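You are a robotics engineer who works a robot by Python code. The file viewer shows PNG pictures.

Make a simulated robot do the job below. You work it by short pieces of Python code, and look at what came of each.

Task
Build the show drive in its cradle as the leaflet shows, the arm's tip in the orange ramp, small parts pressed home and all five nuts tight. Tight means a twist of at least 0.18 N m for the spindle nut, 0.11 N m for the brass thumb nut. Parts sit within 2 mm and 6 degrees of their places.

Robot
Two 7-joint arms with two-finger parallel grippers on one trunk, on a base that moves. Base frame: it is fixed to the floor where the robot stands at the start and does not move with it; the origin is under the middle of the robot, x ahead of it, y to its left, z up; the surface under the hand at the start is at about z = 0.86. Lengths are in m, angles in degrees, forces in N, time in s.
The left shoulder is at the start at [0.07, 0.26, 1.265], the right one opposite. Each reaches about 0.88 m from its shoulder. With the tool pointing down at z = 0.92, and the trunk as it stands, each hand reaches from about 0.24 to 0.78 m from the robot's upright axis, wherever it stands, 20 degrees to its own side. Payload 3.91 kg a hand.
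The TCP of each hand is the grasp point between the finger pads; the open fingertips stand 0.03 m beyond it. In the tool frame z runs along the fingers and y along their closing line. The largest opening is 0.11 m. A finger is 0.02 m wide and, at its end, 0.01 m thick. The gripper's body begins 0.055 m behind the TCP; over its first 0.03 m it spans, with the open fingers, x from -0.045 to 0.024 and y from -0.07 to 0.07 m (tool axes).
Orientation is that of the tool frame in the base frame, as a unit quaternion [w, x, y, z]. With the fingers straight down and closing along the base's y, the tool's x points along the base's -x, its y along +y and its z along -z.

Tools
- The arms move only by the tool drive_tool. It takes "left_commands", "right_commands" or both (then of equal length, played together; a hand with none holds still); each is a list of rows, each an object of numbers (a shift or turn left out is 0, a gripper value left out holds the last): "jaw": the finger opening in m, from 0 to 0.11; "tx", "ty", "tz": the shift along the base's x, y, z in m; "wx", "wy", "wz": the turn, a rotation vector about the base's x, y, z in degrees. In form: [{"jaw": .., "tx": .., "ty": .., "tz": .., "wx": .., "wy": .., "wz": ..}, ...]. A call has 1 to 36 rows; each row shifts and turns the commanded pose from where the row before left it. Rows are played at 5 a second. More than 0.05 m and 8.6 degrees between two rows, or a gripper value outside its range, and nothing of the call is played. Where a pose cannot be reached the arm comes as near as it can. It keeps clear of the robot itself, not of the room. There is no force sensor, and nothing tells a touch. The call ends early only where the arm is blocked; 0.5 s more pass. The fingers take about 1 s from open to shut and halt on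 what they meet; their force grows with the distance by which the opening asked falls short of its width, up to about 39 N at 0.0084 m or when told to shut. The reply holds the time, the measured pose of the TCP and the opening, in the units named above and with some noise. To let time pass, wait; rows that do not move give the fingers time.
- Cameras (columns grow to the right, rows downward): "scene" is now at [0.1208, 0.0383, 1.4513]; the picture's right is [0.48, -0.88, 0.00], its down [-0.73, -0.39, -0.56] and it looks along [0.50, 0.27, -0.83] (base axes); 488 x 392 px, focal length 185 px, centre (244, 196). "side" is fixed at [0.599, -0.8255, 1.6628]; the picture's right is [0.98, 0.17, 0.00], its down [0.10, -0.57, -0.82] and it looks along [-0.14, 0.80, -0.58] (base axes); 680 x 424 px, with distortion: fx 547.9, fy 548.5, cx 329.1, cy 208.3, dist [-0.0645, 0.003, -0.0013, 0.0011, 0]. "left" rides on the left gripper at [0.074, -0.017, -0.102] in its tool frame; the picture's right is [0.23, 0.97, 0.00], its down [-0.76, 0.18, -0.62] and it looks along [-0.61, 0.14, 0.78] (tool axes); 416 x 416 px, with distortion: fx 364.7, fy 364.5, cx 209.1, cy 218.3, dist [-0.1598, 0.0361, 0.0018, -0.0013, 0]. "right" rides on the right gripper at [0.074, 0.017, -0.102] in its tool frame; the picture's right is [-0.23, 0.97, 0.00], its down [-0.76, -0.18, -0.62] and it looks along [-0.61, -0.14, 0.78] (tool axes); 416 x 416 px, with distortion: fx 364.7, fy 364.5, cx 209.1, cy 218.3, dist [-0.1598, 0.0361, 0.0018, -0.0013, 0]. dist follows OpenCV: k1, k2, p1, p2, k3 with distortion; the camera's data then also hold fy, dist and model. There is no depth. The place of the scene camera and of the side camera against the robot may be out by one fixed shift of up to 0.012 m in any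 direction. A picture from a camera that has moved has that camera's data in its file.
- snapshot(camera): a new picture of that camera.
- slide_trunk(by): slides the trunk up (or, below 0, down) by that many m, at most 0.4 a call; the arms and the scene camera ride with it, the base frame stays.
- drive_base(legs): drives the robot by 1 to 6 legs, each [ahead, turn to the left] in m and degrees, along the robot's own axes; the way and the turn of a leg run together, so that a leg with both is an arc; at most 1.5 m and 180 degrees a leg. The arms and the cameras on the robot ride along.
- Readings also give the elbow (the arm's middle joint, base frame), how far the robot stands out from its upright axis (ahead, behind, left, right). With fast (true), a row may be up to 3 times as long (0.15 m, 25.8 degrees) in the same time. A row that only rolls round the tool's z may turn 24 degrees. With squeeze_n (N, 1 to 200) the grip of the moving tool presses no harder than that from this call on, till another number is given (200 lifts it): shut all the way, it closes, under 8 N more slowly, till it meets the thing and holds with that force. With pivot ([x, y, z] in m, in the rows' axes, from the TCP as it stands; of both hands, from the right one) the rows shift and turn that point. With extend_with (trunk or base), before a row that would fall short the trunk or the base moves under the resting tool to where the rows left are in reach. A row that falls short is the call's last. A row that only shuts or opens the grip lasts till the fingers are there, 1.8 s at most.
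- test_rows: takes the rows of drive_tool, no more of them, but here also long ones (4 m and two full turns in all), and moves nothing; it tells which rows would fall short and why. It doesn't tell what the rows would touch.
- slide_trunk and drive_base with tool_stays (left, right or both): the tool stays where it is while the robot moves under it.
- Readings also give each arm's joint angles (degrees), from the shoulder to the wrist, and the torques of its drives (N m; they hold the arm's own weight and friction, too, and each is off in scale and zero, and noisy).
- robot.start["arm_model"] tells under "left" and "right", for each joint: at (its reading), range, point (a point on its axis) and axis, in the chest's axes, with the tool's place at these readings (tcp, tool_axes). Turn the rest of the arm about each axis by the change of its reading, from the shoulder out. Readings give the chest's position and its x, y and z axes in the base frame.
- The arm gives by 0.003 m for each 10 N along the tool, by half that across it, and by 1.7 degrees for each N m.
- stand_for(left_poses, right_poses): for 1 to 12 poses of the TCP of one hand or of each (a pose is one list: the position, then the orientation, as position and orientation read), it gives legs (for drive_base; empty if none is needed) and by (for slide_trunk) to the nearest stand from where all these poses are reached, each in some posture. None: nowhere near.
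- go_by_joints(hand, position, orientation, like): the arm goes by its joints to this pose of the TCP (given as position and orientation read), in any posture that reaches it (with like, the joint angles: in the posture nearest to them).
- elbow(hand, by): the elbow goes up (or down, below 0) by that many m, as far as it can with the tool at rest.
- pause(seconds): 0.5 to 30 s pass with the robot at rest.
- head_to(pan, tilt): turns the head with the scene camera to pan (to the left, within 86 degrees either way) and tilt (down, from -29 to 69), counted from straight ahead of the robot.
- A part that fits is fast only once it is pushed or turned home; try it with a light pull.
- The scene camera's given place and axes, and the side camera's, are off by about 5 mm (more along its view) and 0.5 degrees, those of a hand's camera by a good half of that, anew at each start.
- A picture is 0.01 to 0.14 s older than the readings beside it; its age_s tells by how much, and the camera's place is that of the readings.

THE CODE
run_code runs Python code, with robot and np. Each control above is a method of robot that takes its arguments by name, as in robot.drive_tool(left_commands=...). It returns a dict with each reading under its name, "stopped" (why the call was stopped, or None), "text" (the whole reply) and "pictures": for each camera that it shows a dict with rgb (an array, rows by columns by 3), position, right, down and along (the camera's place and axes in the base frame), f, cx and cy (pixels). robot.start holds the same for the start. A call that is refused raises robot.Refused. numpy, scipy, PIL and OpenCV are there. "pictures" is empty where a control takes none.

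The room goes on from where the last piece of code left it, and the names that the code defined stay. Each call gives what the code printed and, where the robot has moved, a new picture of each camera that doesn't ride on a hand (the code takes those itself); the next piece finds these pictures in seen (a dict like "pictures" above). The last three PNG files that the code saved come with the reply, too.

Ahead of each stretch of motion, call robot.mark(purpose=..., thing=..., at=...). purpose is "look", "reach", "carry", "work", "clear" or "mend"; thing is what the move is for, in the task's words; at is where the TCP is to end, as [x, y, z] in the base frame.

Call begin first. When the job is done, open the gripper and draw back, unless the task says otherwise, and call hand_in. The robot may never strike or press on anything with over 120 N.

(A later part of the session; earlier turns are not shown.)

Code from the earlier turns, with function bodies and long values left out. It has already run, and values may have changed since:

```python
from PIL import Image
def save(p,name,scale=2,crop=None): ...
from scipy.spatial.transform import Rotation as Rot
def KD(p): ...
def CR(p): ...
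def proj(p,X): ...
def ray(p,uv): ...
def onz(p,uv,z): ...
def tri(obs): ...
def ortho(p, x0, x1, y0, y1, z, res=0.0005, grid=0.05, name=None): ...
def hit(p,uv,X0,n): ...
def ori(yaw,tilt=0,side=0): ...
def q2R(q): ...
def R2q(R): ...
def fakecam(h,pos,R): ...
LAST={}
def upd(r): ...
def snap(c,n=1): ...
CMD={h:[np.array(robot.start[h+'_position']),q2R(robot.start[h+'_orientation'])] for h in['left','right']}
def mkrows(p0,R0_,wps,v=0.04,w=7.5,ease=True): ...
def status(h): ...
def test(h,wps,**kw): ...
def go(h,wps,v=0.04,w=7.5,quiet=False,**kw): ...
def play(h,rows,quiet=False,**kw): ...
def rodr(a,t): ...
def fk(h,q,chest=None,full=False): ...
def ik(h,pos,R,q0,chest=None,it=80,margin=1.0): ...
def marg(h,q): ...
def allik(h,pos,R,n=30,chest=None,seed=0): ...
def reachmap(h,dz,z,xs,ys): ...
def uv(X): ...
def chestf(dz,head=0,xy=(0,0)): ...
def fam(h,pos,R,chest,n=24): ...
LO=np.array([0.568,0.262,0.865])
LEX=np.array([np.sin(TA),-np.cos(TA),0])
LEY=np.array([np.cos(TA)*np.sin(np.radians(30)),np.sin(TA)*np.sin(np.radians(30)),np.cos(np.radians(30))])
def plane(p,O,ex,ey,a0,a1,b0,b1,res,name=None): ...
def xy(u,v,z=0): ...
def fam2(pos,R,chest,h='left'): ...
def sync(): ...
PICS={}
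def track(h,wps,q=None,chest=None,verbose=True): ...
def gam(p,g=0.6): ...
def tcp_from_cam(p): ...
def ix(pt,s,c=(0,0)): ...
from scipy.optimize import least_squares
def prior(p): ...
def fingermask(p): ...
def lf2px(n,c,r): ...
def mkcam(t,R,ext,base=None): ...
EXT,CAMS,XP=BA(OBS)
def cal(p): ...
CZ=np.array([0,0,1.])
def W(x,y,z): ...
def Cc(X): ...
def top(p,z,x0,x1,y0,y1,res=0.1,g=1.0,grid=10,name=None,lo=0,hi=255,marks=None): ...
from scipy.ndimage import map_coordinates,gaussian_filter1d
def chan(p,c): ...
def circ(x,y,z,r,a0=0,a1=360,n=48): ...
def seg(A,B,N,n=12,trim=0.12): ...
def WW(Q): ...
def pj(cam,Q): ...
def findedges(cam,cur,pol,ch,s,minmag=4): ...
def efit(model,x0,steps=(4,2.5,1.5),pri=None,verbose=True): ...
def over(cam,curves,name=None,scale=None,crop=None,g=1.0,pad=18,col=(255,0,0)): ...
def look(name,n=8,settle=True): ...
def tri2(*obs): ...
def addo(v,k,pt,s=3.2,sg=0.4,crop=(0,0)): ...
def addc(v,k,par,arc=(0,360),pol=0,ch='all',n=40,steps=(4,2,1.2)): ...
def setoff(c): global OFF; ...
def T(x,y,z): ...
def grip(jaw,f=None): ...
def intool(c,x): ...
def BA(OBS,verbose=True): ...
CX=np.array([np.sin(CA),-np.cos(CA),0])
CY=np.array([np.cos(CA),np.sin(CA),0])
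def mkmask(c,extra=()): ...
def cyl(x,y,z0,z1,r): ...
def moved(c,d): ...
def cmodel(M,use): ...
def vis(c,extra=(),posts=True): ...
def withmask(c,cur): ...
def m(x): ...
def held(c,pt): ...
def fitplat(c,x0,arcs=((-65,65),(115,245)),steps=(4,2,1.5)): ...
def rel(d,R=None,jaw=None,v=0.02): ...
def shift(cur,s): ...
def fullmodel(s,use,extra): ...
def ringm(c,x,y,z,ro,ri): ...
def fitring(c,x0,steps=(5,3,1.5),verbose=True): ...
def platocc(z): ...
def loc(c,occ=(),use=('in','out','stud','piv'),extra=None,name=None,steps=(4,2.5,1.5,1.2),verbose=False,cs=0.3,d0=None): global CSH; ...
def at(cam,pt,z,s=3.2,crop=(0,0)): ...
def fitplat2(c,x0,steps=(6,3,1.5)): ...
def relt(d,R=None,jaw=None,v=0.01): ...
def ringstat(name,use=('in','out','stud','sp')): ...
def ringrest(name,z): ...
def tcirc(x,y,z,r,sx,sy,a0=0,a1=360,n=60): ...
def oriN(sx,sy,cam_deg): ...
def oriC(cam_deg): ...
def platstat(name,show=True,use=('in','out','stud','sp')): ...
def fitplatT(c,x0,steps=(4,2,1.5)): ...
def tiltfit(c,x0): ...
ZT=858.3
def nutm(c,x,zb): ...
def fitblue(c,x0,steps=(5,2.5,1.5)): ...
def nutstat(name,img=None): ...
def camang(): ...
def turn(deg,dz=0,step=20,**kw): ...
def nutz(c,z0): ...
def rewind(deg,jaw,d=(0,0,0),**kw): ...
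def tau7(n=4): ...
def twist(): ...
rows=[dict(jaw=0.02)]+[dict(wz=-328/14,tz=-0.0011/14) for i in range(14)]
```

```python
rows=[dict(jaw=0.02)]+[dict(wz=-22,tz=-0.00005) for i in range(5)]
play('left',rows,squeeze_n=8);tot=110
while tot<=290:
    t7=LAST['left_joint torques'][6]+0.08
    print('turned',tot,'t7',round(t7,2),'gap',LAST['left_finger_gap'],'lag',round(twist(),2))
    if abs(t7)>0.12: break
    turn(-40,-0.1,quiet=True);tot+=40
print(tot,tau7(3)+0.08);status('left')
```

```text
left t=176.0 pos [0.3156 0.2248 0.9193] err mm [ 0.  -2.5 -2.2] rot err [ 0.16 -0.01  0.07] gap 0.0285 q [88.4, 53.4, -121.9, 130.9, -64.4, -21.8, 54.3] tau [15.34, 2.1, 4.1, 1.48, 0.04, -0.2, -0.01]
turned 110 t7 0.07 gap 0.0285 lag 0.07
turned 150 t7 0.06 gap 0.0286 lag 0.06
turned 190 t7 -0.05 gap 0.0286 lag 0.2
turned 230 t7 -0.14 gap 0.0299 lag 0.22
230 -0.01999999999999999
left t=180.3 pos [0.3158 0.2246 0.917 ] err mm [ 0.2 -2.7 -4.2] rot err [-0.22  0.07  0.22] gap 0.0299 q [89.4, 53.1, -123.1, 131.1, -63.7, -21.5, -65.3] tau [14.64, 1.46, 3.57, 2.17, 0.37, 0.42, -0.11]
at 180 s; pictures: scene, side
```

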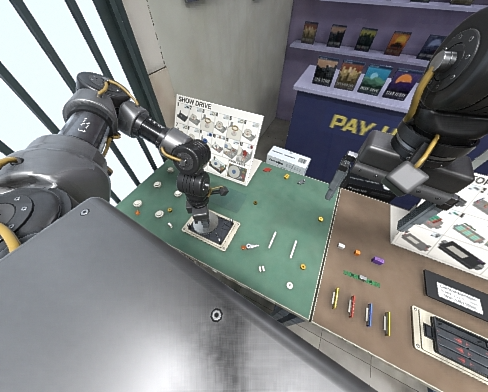

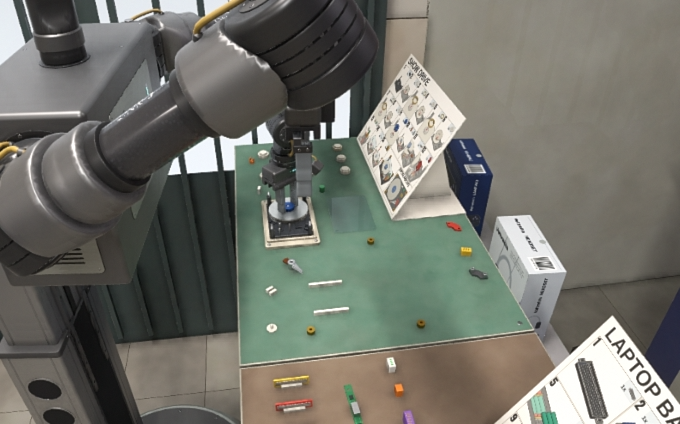

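```python
NT=np.array([0,0,21.5]);c,x=nutstat('N5b','a.png');nutz(c,x[2])
def knurl(c,x,r,N,arc):
    a=np.radians(np.arange(arc[0],arc[1],1.0));Q=np.c_[x[0]+r*np.cos(a),x[1]+r*np.sin(a),np.full(len(a),x[2])];u=pj(c,Q)
    v=map_coordinates(chan(c,'b'),[u[:,1],u[:,0]],order=3);v=v-gaussian_filter1d(v,10)
    f=np.sum(v*np.exp(-1j*N*a));return round(float(np.degrees(-np.angle(f))/N),2),round(float(abs(f)/len(a)),2)
ca=camang();print(ca,[knurl(c,x,15.1,24,(ca+d-45,ca+d+45)) for d in(0,180)])
```

```text
N5b tcp(chassis mm) [ -1.    0.9 915.7] vs cmd [-0.6 -1.8 -3.7] rot [-0.09  0.06  0.15] gap 0.0299 elbow v 0.321
  located tcp [  0.13   0.06 915.97] tilt/yaw [  0.11   0.04 126.67] d [ 1.16 -0.88  0.22 -0.    0.01  0.52] cradle [-0.37  0.19  0.41]
a.png crop (0, 0, 416, 300) scale 3
fit [ -0.28  -0.34 892.91] sd [0.07 0.09 0.18] n [40, 71] med px [0.2, 0.29]
  in tool [-0.57  0.03 23.05]
  tau [14.4, 1.33, 3.73, 2.29, 0.34, 0.38, -0.13] j7 -65.3
fit [893.62] sd [0.03] n [40, 73] med px [0.1, 0.3]
36.0 [(2.29, 5.29), (-5.02, 13.86)]
at 181 s; pictures: scene, side, a.png
```

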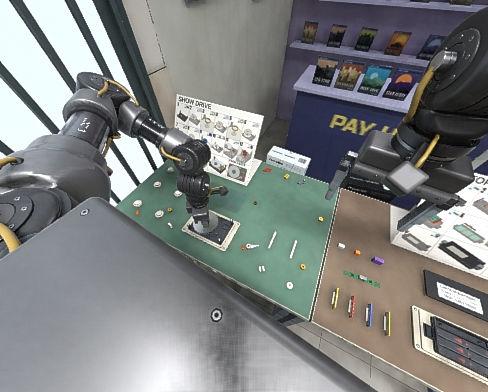

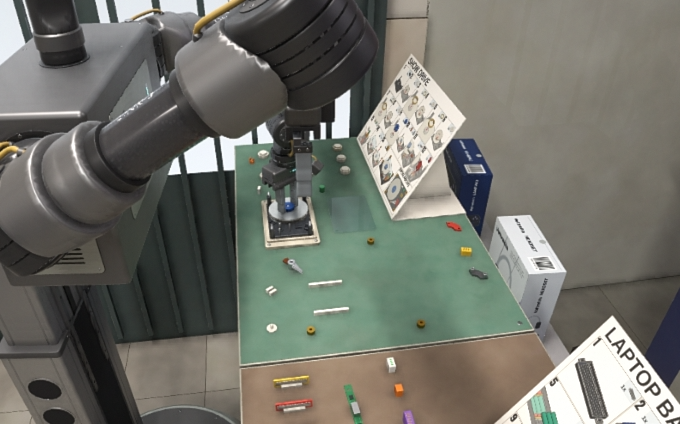

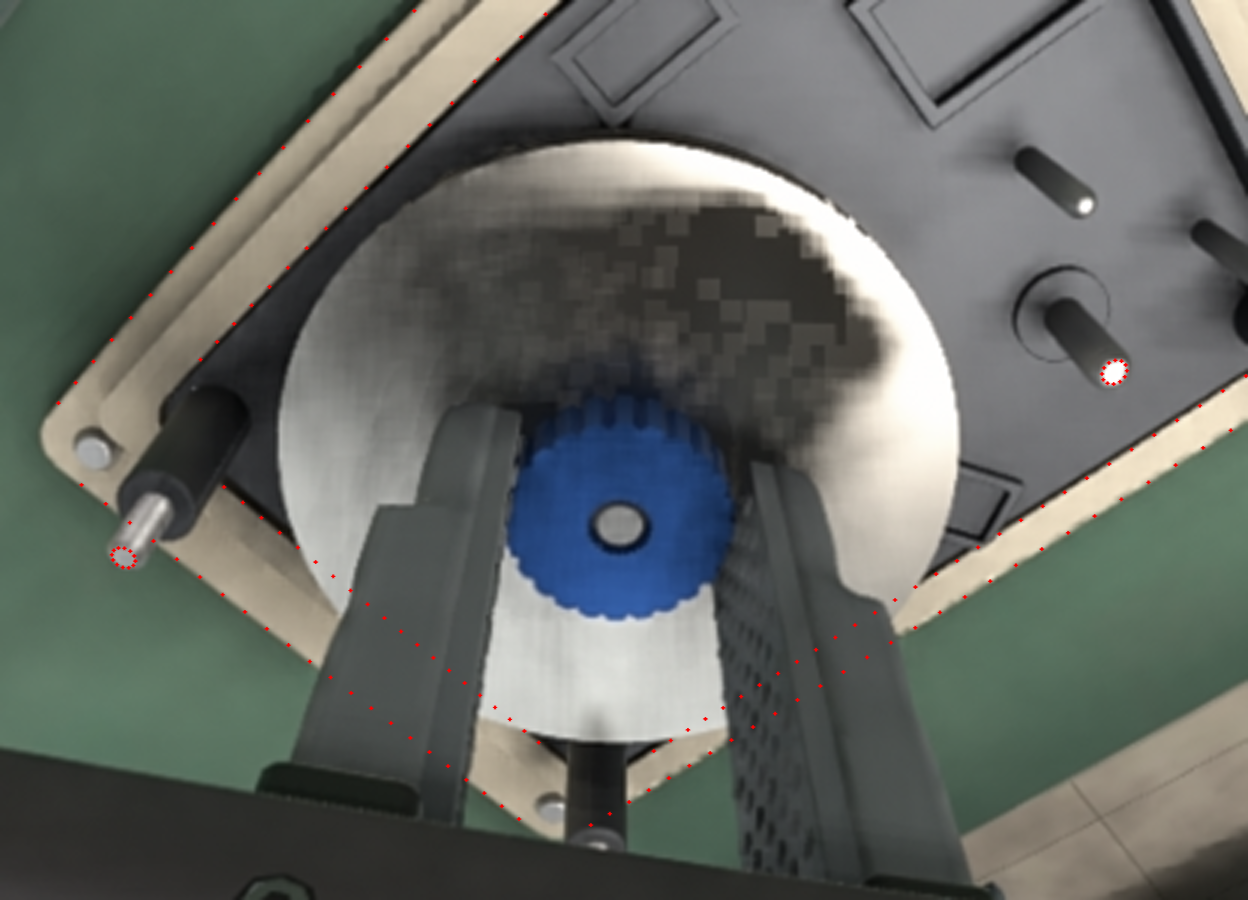

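```python
def tstep(deg,name,f=None,dz=0.0,fit=fitblue,kn=(15.1,24),x0=(0,0,893.3)):
    kw={} if f is None else dict(squeeze_n=f)
    play('left',[dict(wz=float(deg),tz=dz*1e-3)],quiet=True,**kw);t7=LAST['left_joint torques'][6]+0.08;lag=twist()
    PICS[name]=snap('left',4);c=moved(cal(PICS[name]),DL);x=fit(c,x0);ca=camang()
    print('cam',round(ca,1),'t7',round(t7,2),'lag',round(lag,2),'gap',LAST['left_finger_gap'],'knurl',knurl(c,x,kn[0],kn[1],(ca+135,ca+225)))
DL=c['d']
play('left',[dict(jaw=0.0)],squeeze_n=20)
for i in range(3): tstep(-6,'N5c%d'%i,dz=0.15)
```

```text
left t=181.4 pos [0.3157 0.2246 0.917 ] err mm [ 0.1 -2.7 -4.2] rot err [-0.22  0.07  0.22] gap 0.0296 q [89.4, 53.1, -123.1, 131.1, -63.7, -21.5, -65.2] tau [14.09, 1.22, 3.33, 2.46, 0.3, 0.29, 0.0]
fit [  0.66  -0.42 893.11] sd [0.08 0.08 0.17] n [40, 72] med px [0.2, 0.3]
  in tool [-0.4   0.03 22.9 ]
cam 30.0 t7 -0.24 lag 0.54 gap 0.0295 knurl (4.49, 14.7)
fit [  0.72  -0.08 893.92] sd [0.1  0.08 0.21] n [40, 74] med px [0.2, 0.31]
  in tool [-0.24  0.07 23.19]
cam 24.0 t7 -0.25 lag 0.94 gap 0.0299 knurl (2.69, 12.02)
fit [  0.26  -0.2  893.72] sd [0.11 0.07 0.21] n [40, 74] med px [0.19, 0.31]
  in tool [ 0.19  0.09 23.34]
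cam 18.0 t7 -0.08 lag 0.27 gap 0.03 knurl (2.99, 13.57)
at 183 s; pictures: scene, side
```

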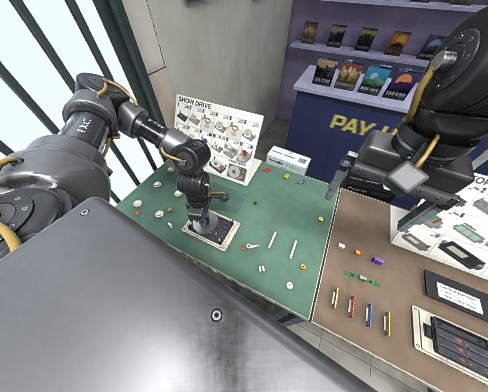

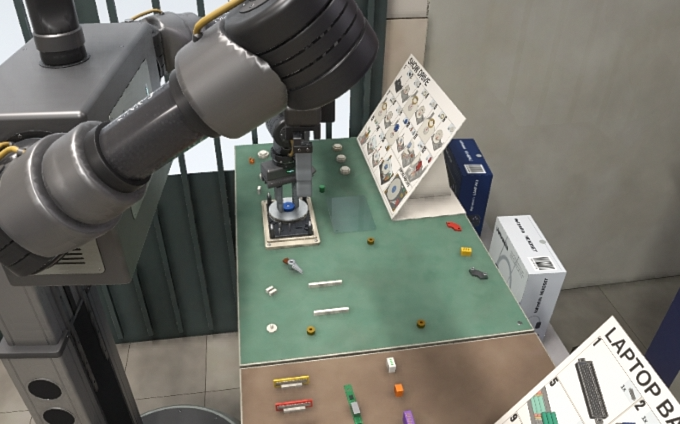

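```python
play('left',[dict(jaw=0.0)],squeeze_n=29,quiet=True)
for i in range(2): tstep(-6,'N5d%d'%i,dz=0.0)
```

```text
fit [  0.52  -0.54 893.25] sd [0.11 0.06 0.21] n [40, 71] med px [0.2, 0.28]
  in tool [ 0.41  0.04 23.43]
cam 12.0 t7 -0.12 lag 0.17 gap 0.0299 knurl (3.33, 12.58)
fit [  0.78  -0.76 893.08] sd [0.12 0.05 0.2 ] n [40, 69] med px [0.2, 0.3]
  in tool [ 0.55  0.07 23.5 ]
cam 6.0 t7 -0.04 lag 0.15 gap 0.0292 knurl (2.45, 12.94)
at 185 s; pictures: scene, side
```

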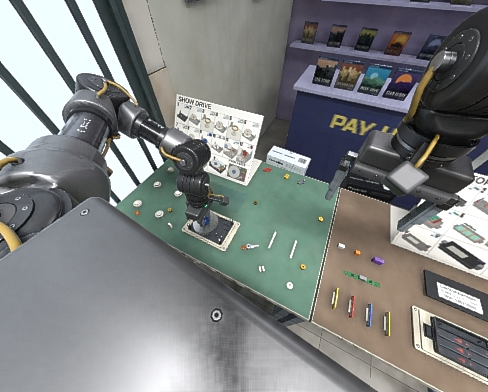

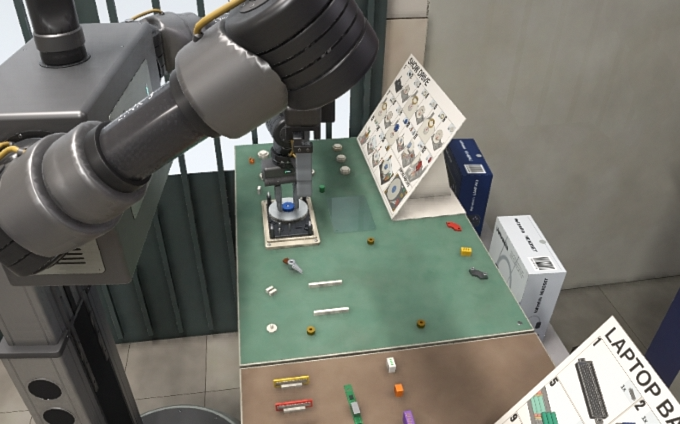

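```python
for i in range(4):
    tstep(-5,'N5e%d'%i,dz=0.0)
    if LAST['left_joint torques'][6]+0.08<-0.33: break
```

```text
fit [  0.55  -1.83 894.03] sd [0.12 0.04 0.2 ] n [40, 67] med px [0.21, 0.32]
  in tool [-0.69  0.03 23.51]
cam 1.0 t7 0.07 lag -0.12 gap 0.0283 knurl (3.87, 10.57)
fit [  0.89  -1.07 893.46] sd [0.12 0.03 0.2 ] n [40, 69] med px [0.15, 0.29]
  in tool [-0.78  0.04 23.78]
cam 356.0 t7 -0.03 lag 0.29 gap 0.0284 knurl (3.17, 11.44)
fit [  0.5   -0.   892.93] sd [0.12 0.03 0.2 ] n [40, 68] med px [0.2, 0.28]
  in tool [-0.78  0.05 24.07]
cam 351.0 t7 -0.31 lag 0.8 gap 0.0284 knurl (-0.19, 11.13)
fit [  0.66   0.35 893.23] sd [0.11 0.03 0.18] n [40, 68] med px [0.11, 0.27]
  in tool [-0.42  0.02 23.62]
cam 346.0 t7 -0.41 lag 0.61 gap 0.0284 knurl (-4.84, 10.95)
at 188 s; pictures: scene, side
```

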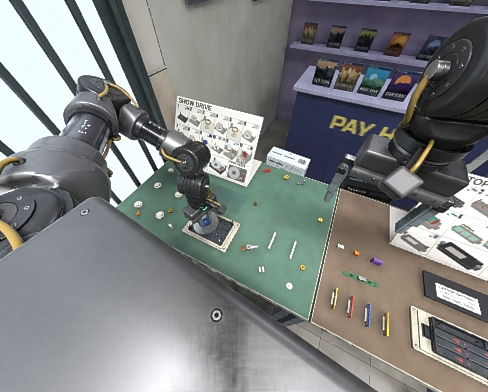

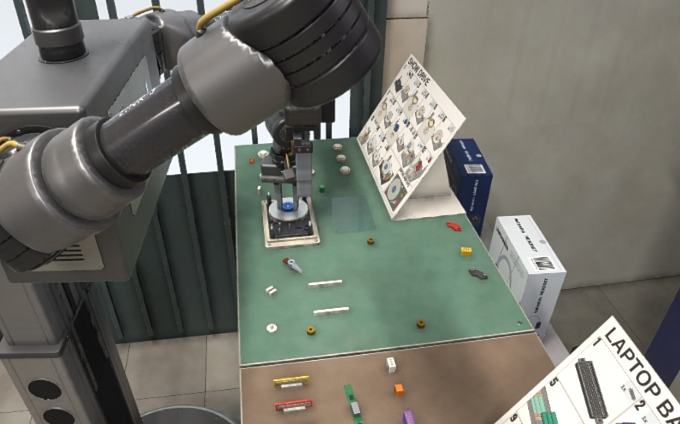

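```python
save(gam(PICS['H1'],0.7),'a.png',16,(70,230,115,275))
ims=[top(CAMS[n],871.7,20,50,-57,-27,0.06,grid=5,lo=20,hi=140) for n in['V1','V2b','N1c','N1g','P1e','P4c']]
Image.fromarray(np.vstack([np.hstack(ims[:3]),np.hstack(ims[3:])])).save('b.png')
im=plane(PICS['LA'],LO,LEX,LEY,-0.10,0.0,0.0,0.08,0.00008,'c.png')
```

```text
at 188 s; pictures: a.png, b.png, c.png
```

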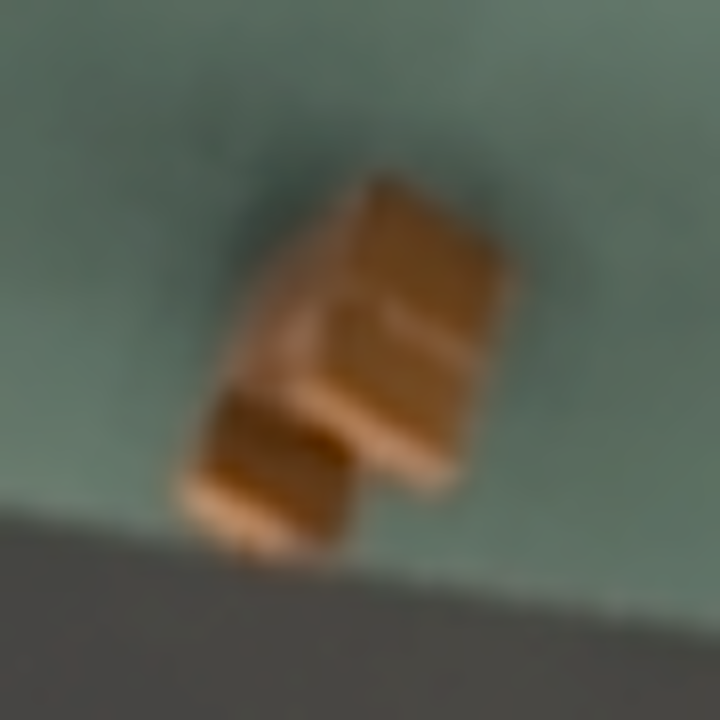

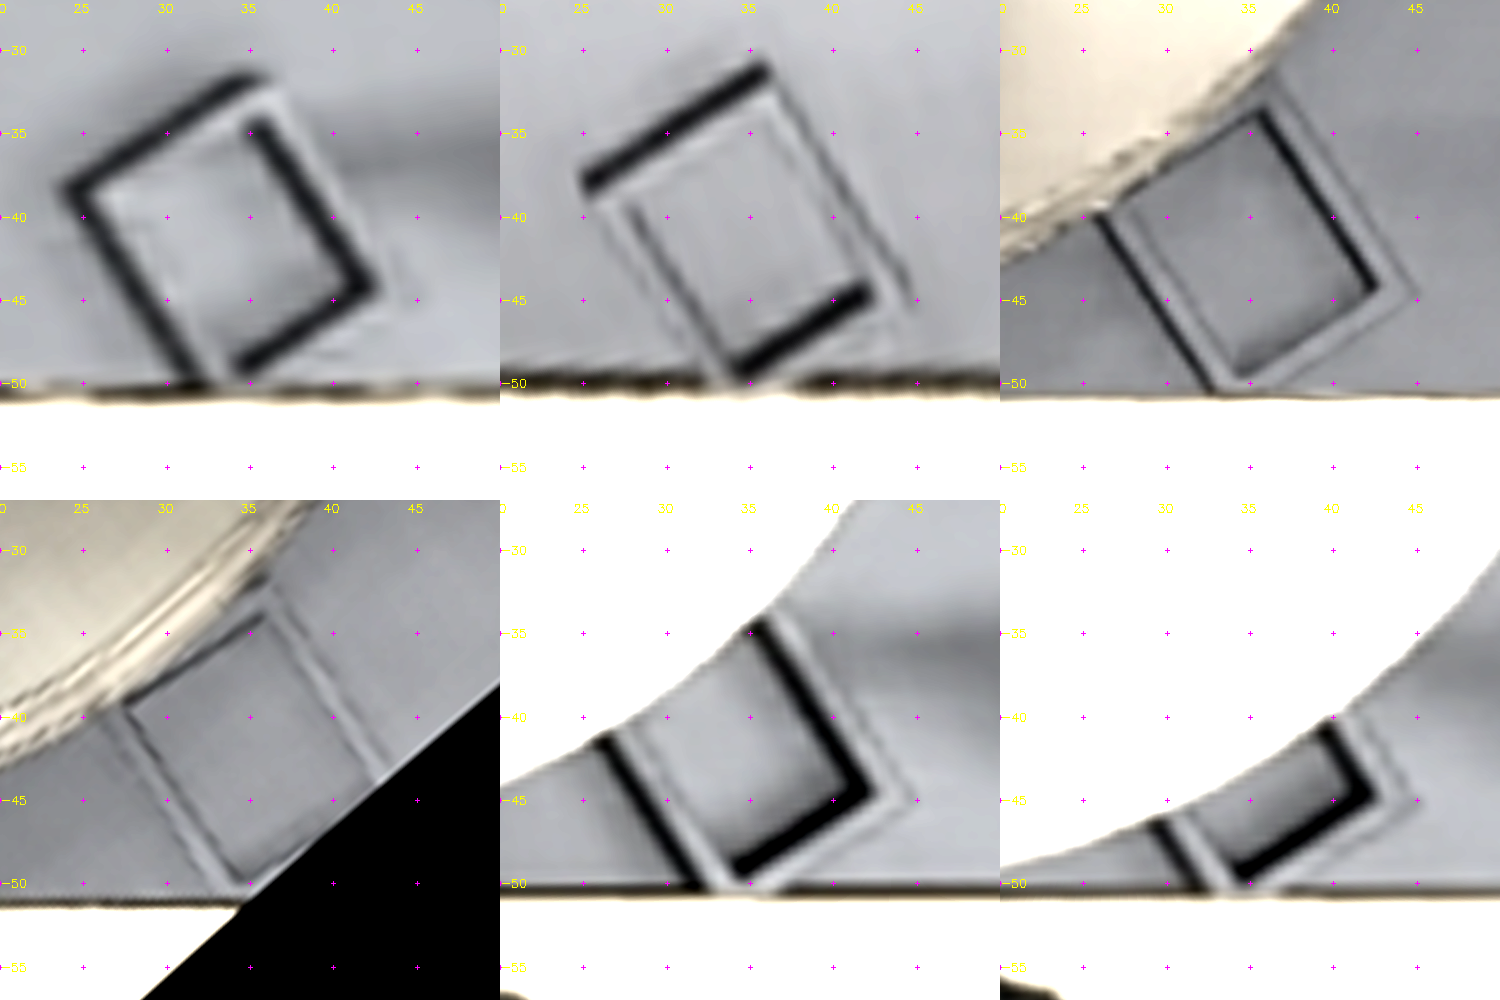

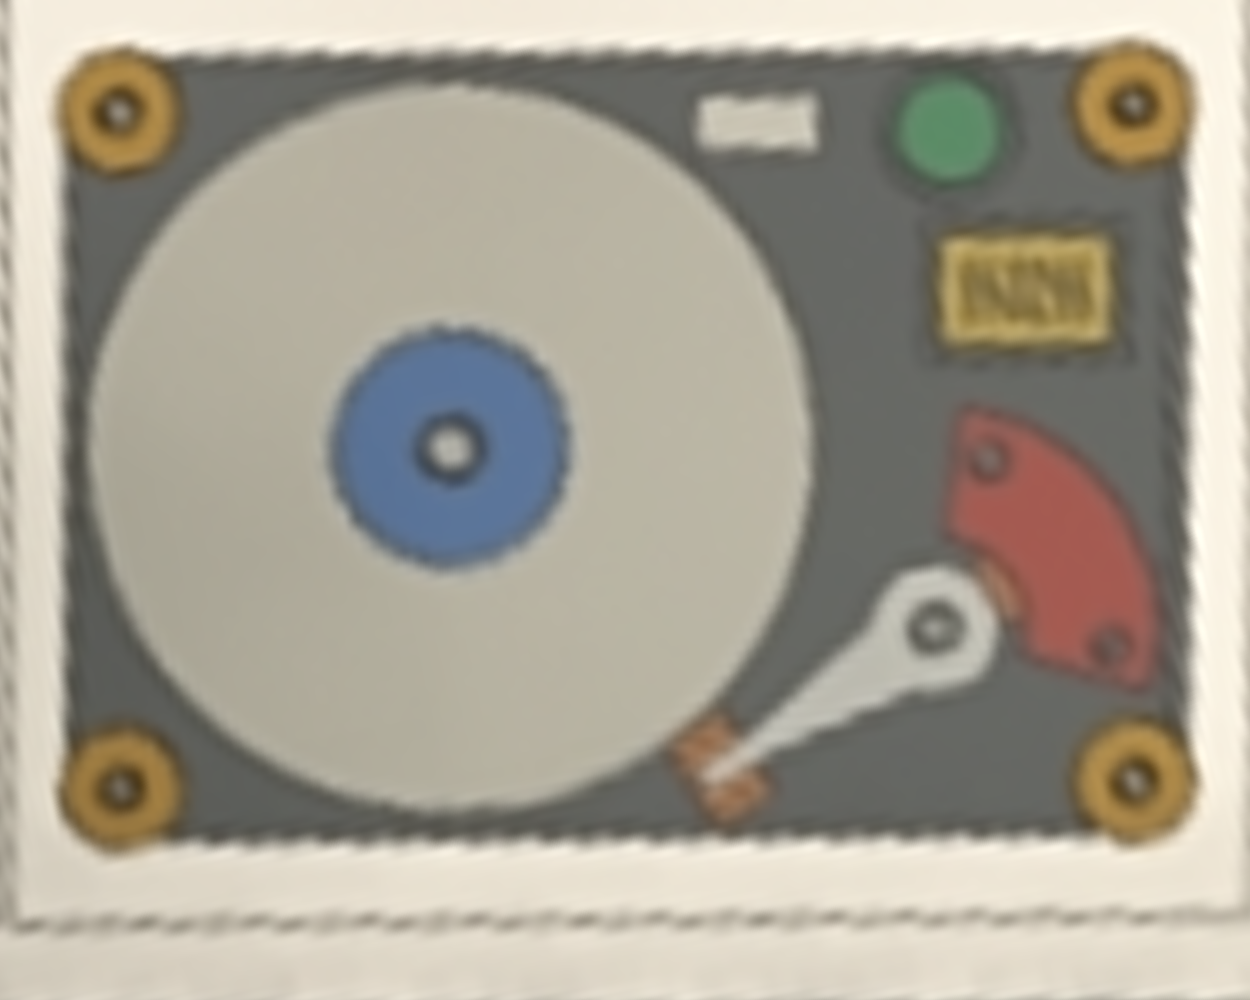

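```python
a=top(CAMS['H1'],ZT,-310,-255,-125,-55,0.1,grid=5,g=0.7);b=top(CAMS['H1'],875,-310,-255,-125,-55,0.1,grid=5,g=0.7)
Image.fromarray(np.hstack([a,b])).save('a.png')
```

```text
at 188 s; pictures: a.png
```

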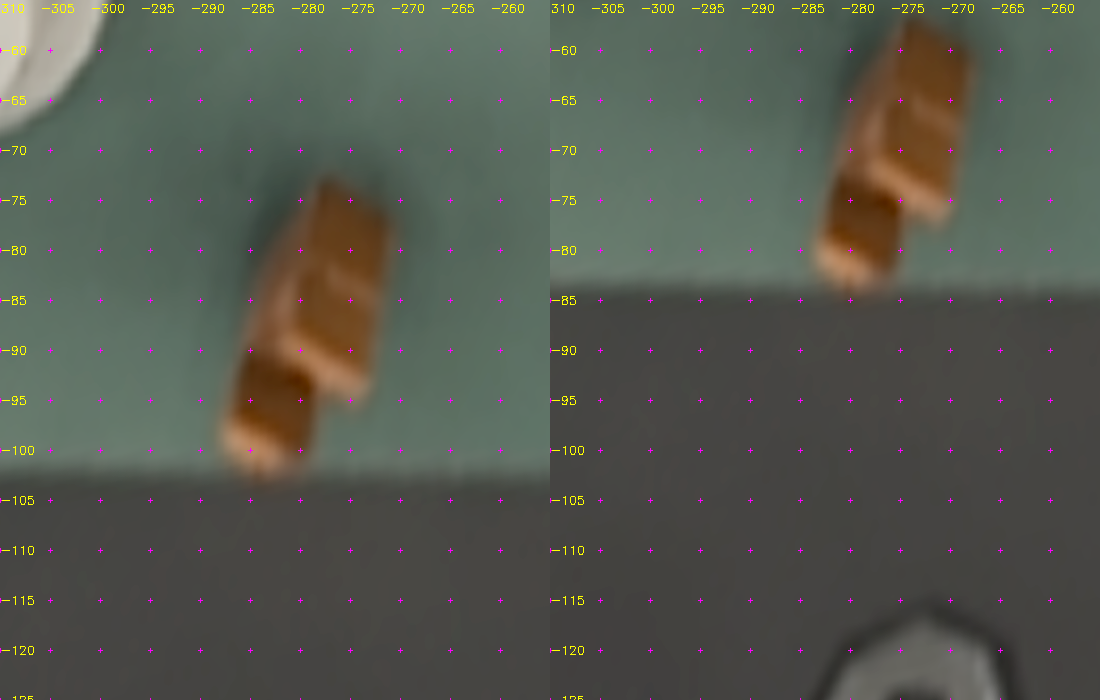

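```python
robot.mark(purpose='clear',thing='spindle nut',at=W(0,0,950).tolist())
play('left',[dict(jaw=0.04)],squeeze_n=200,quiet=True)
OFF=np.array([-1.0,-3.0,-2.0])*1e-3
robot.mark(purpose='reach',thing='orange ramp',at=W(-275,-76,893).tolist())
wps=[(T(0,0,935),None,None,0.02),(T(-10,-3,953),None),(T(-100,-25,953),oriC(0),0.028),(T(-262,-72,935),oriC(25)),(T(-274,-78,925),None)]
track('left',wps+[(T(-275,-76,893),oriC(60))]);r=test('left',wps+[(T(-275,-76,893),oriC(60))])
```

```text
[0.372 0.112 0.939] True [  91.   54. -122.  133.  -66.  -20. -114.] max elbow v 0.326
[0.369 0.122 0.957] True [  94.   57. -122.  135.  -68.  -18. -114.] max elbow v 0.338
[0.348 0.212 0.957] True [  97.   75. -123.  132.  -69.  -16. -121.] max elbow v 0.406
[0.302 0.375 0.939] True [  99.  100. -122.  114.  -69.  -10. -138.] max elbow v 0.44
[0.297 0.387 0.929] True [  99.  101. -123.  111.  -67.  -10. -141.] max elbow v 0.44
[0.299 0.388 0.897] True [  98.   98. -132.  108.  -58.  -11. -107.] max elbow v 0.44
every row is in reach
at 189 s; pictures: scene, side
```

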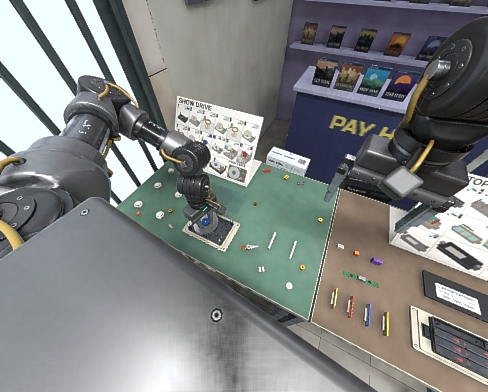

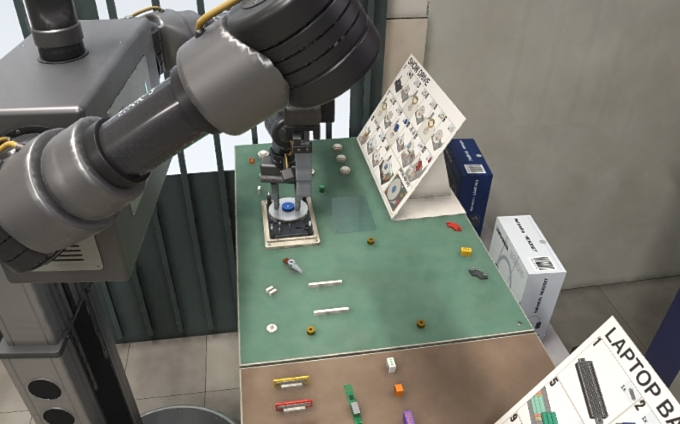

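```python
Cn=snap('scene',8);Sn=snap('side',8)
def shifted(p,d):
    q=dict(p);q['position']=p['position']+np.array(d);return q
# calibrate the fixed cameras' shift on known points
KN={'blue':(0,0,893.5),'green':(-103,98,873.3),'peg1':(-194.5,73.4,870.6),'peg2':(-312.9,72.6,870.6),'nut':(128.5,181,868)}
for nm,p in(('scene',Cn),('side',Sn)): print(nm,pj(p,list(KN.values())).round(1).tolist())
save(Cn,'a.png',4,(0,0,260,260));save(Sn,'b.png',4,(130,0,400,260))
```

```text
scene [[208.7, 224.4], [201.8, 199.1], [181.2, 196.0], [160.0, 186.9], [259.3, 205.4]]
side [[289.0, 208.8], [323.2, 189.4], [309.8, 172.9], [304.7, 151.9], [372.9, 243.1]]
at 189 s; pictures: a.png, b.png
```

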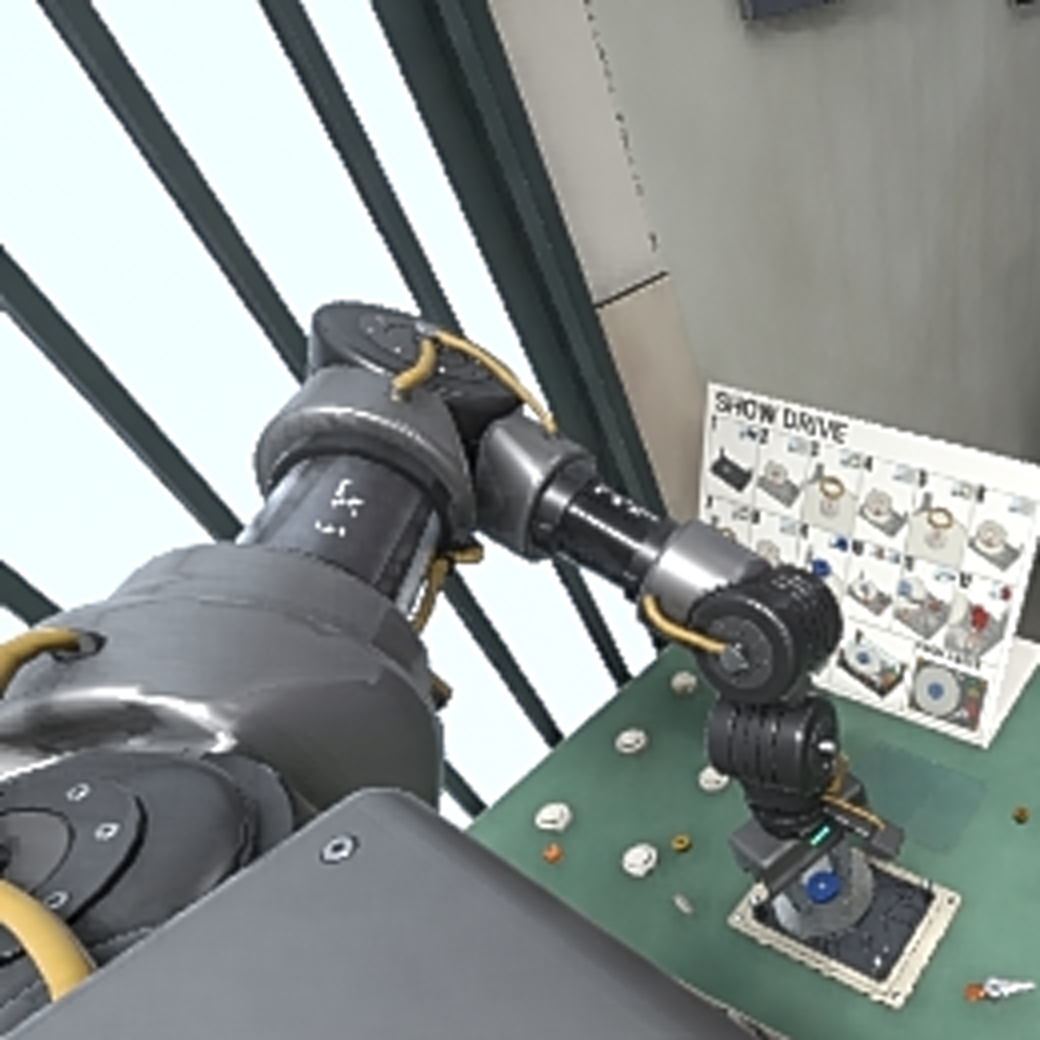

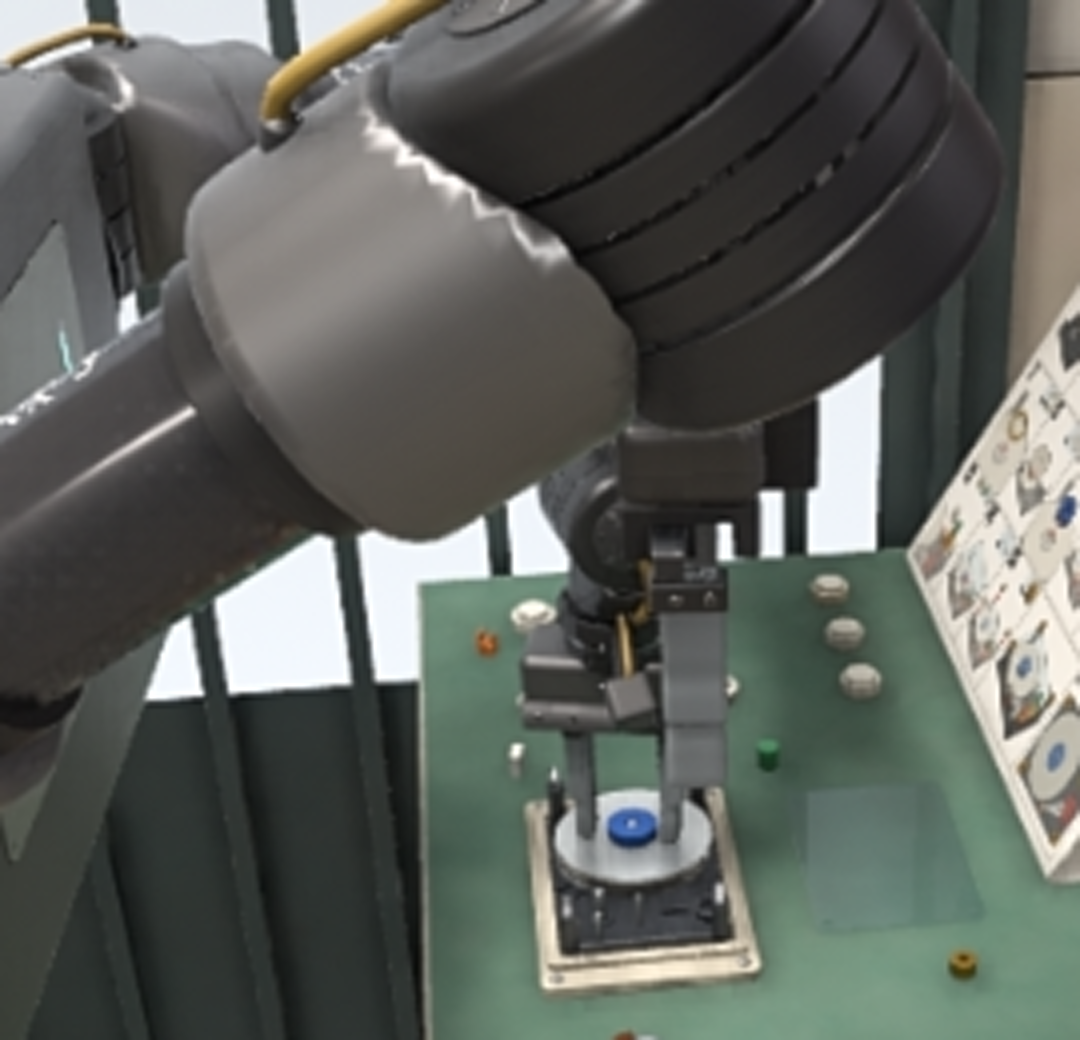

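```python
def fixcam(p,pts,uvs):
    def mk(x):
        q=shifted(p,x[:3]*1e-3);M=CR(p)@Rot.from_rotvec(x[3:],degrees=True).as_matrix();q['right'],q['down'],q['along']=M;return q
    s=least_squares(lambda x:np.r_[((pj(mk(x),pts)-uvs)/0.4).ravel(),x[:3]/10,x[3:]/0.5],np.zeros(6));print(s.x.round(1),np.abs(s.fun).max().round(1));return mk(s.x)
Cf=fixcam(Cn,[KN['blue'],KN['peg2'],KN['nut'],(-323,174.7,870.6)],np.array([ix(q,4) for q in[(822,885),(630,740),(1021,814),(683,681)]]))
Sf=fixcam(Sn,[KN['blue'],KN['green'],KN['nut'],(-323,174.7,870.6),(-191,175,870.6)],np.array([ix(q,4,(130,0)) for q in[(632,823),(768,746),(963,960),(829,584),(860,676)]]))
def vline(obs):
    A=[];b=[]
    for p,u in obs:
        d=ray(p,u)[0][:2];n=np.array([-d[1],d[0]])/np.linalg.norm(d);A.append(n);b.append(n@p['position'][:2])
    X=np.linalg.lstsq(np.array(A),np.array(b),rcond=None)[0];return uv(np.r_[X,0])[0]
print('M1',vline([(Cf,ix((620,675),4)),(Cf,ix((283,0),4)),(Sf,ix((795,530),4,(130,0)))]))
print('M3',vline([(Cf,ix((480,808),4)),(Cf,ix((0,275),4)),(Sf,ix((497,540),4,(130,0)))]))
print('edge',vline([(Cf,ix((372,0),4)),(Cf,ix((530,395),4)),(Sf,ix((881,450),4,(130,0)))]))
print('foot',uv(onz(Sf,[(170,339),(233,333)],0.0)),'table',uv(onz(Sf,[ix((420,583),4,(130,0))],0.86)))
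```

```text
[ -2.3 -17.9   3.9   0.3   0.2   0.1] 1.8
[  2.8 -13.1  -0.8  -0.1   0.3  -0. ] 1.3
M1 [0.537 0.527 0.   ]
M3 [0.305 0.517 0.   ]
edge [0.608 0.55  0.   ]
foot [[-0.091  0.542  0.   ]
 [ 0.157  0.539  0.   ]] table [[0.245 0.501 0.86 ]]
at 189 s; pictures: none, as the robot has not moved
```

```python
BXY=np.array(LAST['chest position'][:2])
def simfrom(head,dz,wps,q0=None):
    ch=chestf(dz,head,BXY);save_=CMD['left']
    q,ok=ik('left',W(0,0,955),oriC(0),[94,57,-122,135,-68,-18,-100],ch)
    CMD['left']=[W(0,0,955),oriC(0)];print('head',head,'dz',dz,ok,q.round(0))
    try: track('left',wps,q,ch)
    finally: CMD['left']=save_
for head in[4,-2]:
    simfrom(head,0.13,[(W(-262,-72,935),oriC(25)),(W(-275,-76,893),oriC(60)),(W(-262,-72,945),oriC(40)),(W(37,-46,950),oriC(303)),(W(37,-46,903),None),(W(89,-44,950),oriC(0)),(W(-43,-44,950),None)])
    simfrom(head,0.03,[(W(100,100,955),oriC(90)),(W(270,385,930),oriC(180)),(W(270,385,889),None),(W(197,385,889),None),(W(96,392,889),None),(W(393,222,889),None),(W(378,10,889),None)])
```

```text
head 4 dz 0.13 True [  79.   65. -125.  130.  -55.  -31. -108.]
[0.301 0.372 0.937] True [  75.  103. -129.  107.  -37.  -11. -143.] max elbow v 0.421
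[0.297 0.385 0.895] True [  77.   96. -143.  100.  -24.   -8. -107.] max elbow v 0.42
[0.301 0.372 0.947] True [  77.  105. -128.  108.  -41.  -11. -128.] max elbow v 0.422
[0.324 0.073 0.952] True [  76.   55. -129.  137.  -56.  -41. -151.] max elbow v 0.421
[0.324 0.073 0.905] True [  68.   55. -128.  129.  -48.  -42. -161.] max elbow v 0.272
[0.325 0.021 0.952] True [  76.   42. -128.  137.  -61.  -41.  -78.] max elbow v 0.265
[0.327 0.153 0.952] True [  76.   75. -128.  133.  -49.  -36. -120.] max elbow v 0.359
head 4 dz 0.03 False [ 112.   63. -146.  143.  -58.  -21.  -96.]
[0.469 0.009 0.957] True [ 108.   41. -138.  126.  -53.   -8.    0.] max elbow v 0.302
[ 0.753 -0.164  0.932] False [  90.    1. -147.   34.  -45.   44.   69.] max elbow v 0.182
[ 0.753 -0.164  0.891] False [  86.    1. -147.   34.  -41.   42.   71.] max elbow v -0.064
[ 0.754 -0.091  0.891] False [  79.    1. -147.   13.  -53.   49.   51.] max elbow v -0.04
[0.761 0.01  0.891] False [  81.   12. -147.   19.  -50.   48.   45.] max elbow v 0.007
[ 0.589 -0.285  0.891] True [  82.   -1. -107.   54.  -71.    3.   71.] max elbow v 0.02
[ 0.377 -0.268  0.891] True [  76.    3. -102.  104.  -82.  -17.  116.] max elbow v -0.05
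head -2 dz 0.13 True [  77.   73. -127.  133.  -52.  -34. -111.]
[0.301 0.372 0.937] True [  73.  109. -133.  107.  -30.   -9. -145.] max elbow v 0.406
[0.297 0.385 0.895] True [  72.  101. -146.   99.  -16.   -6. -107.] max elbow v 0.405
[0.301 0.372 0.947] True [  66.  109. -128.  108.  -29.   -8. -128.] max elbow v 0.404
[0.324 0.073 0.952] True [  68.   65. -124.  139.  -56.  -45. -153.] max elbow v 0.404
[0.324 0.073 0.905] True [  60.   63. -122.  131.  -45.  -46. -165.] max elbow v 0.277
[0.325 0.021 0.952] True [  71.   50. -126.  140.  -62.  -45.  -77.] max elbow v 0.269
[0.327 0.153 0.952] True [  66.   84. -123.  134.  -44.  -38. -125.] max elbow v 0.357
head -2 dz 0.03 False [ 115.   77. -146.  143.  -64.  -19. -101.]
[0.469 0.009 0.957] False [ 110.   50. -141.  131.  -54.  -12.    2.] max elbow v 0.318
[ 0.753 -0.164  0.932] True [  87.    6. -139.   28.  -59.   40.   55.] max elbow v 0.185
[ 0.753 -0.164  0.891] True [  81.    4. -146.   21.  -51.   46.   59.] max elbow v -0.094
[ 0.754 -0.091  0.891] True [  84.   16. -130.   32.  -59.   30.   47.] max elbow v -0.027
[0.761 0.01  0.891] True [  85.   27. -130.   37.  -57.   29.   41.] max elbow v 0.044
[ 0.589 -0.285  0.891] True [  85.    9. -112.   67.  -67.    4.   81.] max elbow v 0.052
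[ 0.377 -0.268  0.891] True [  80.    7. -108.  111.  -75.  -16.  124.] max elbow v -0.061
at 189 s; pictures: none, as the robot has not moved
```

```python
robot.mark(purpose='clear',thing='spindle nut',at=W(0,0,1006).tolist())
r=upd(robot.slide_trunk(by=0.09));print(r['stopped'],r['chest position'])
robot.mark(purpose='reach',thing='orange ramp',at=W(-275,-76,893).tolist())
r=upd(robot.drive_base(legs=[[0,-15]]));print(r['stopped'],r['robot x, y, heading'],r['chest position'],r['left_joint angles']);sync();OFF=np.zeros(3)
print(Cc(CMD['left'][0]),camang())
wps=[(T(-60,-20,975),oriC(355),0.028),(T(-262,-72,938),oriC(25)),(T(-274,-78,925),None)]
track('left',wps+[(T(-275,-76,893),oriC(60))]);r=test('left',wps+[(T(-275,-76,893),oriC(60))])
```

```text
None [0.0585, -0.1812, 1.3991]
None [0.0562, -0.1818, -1.8] [0.0567, -0.1821, 1.3982] [89.4, 53.2, -123.3, 131.3, -63.3, -21.9, -115.5]
[[ 105.32872764   64.34230611 1008.4       ]] 331.36028348139746
[0.351 0.17  0.977] True [  82.   88. -130.  133.  -51.  -31. -130.] max elbow v 0.368
[0.301 0.372 0.94 ] True [  81.  111. -136.  106.  -36.  -10. -146.] max elbow v 0.407
[0.295 0.384 0.927] True [  82.  111. -140.  103.  -33.   -8. -148.] max elbow v 0.407
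[0.297 0.385 0.895] True [  71.   99. -147.   99.  -15.   -5. -106.] max elbow v 0.407
every row is in reach
at 193 s; pictures: scene, side
```

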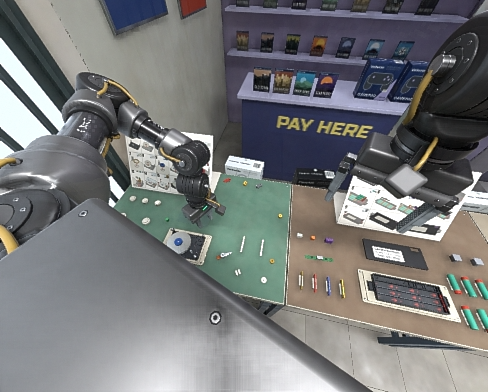

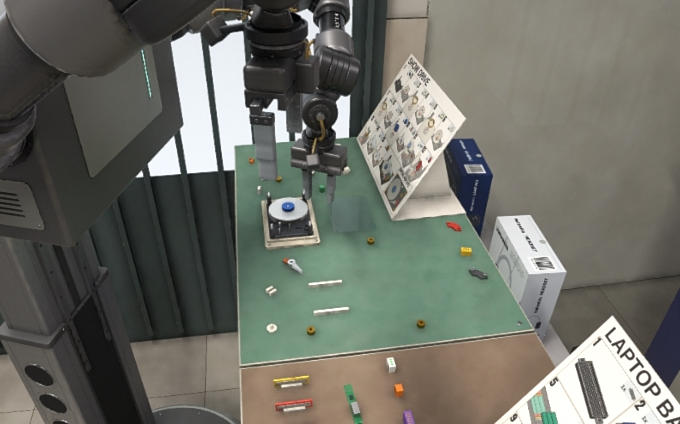

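```python
c=look('T1',settle=False);c=loc(c,[cyl(0,0,873,885.4,47.5)],name='b.png')
go('left',wps,w=8.4,squeeze_n=200);c=look('R1a');print(LAST['stands out'],LAST['left_joint angles'])
over(c,[circ(-277.2,-79.7,ZT,8,n=8),circ(-277.2,-79.7,876,8,n=8)],'a.png',g=0.7);
```

```text
T1 tcp(chassis mm) [ 105.2   64.3 1008.2] vs cmd [-0.1  0.1 -0.2] rot [ 0.07  0.08 -0.02] gap 0.0401 elbow v 0.208
  located tcp [ 105.47   63.75 1007.19] tilt/yaw [-0.04  0.01 61.75] d [ 0.24 -0.54 -1.03  0.08  0.04  0.41] cradle [-0.44  0.12  0.48]
b.png crop (0, 0, 416, 300) scale 3
left t=196.2 pos [0.1548 0.4594 0.9259] err mm [ 1.3  0.  -0.9] rot err [-0.15 -0.06 -0.27] gap 0.028 q [58.3, 103.5, -130.1, 103.5, -18.9, -5.6, -142.3] tau [-2.21, 11.58, 0.91, -0.69, 0.22, 0.07, -0.03]
R1a tcp(chassis mm) [-274.5  -76.3  923.8] vs cmd [ 1.5  1.  -1.2] rot [-0.14 -0.03 -0.31] gap 0.028 elbow v 0.401
[0.464, 0.284, 0.701, 0.364] [58.3, 103.5, -130.1, 103.5, -18.9, -5.6, -142.3]
a.png crop (173, 104, 243, 186) scale 12.195
at 197 s; pictures: scene, side, b.png, a.png
```

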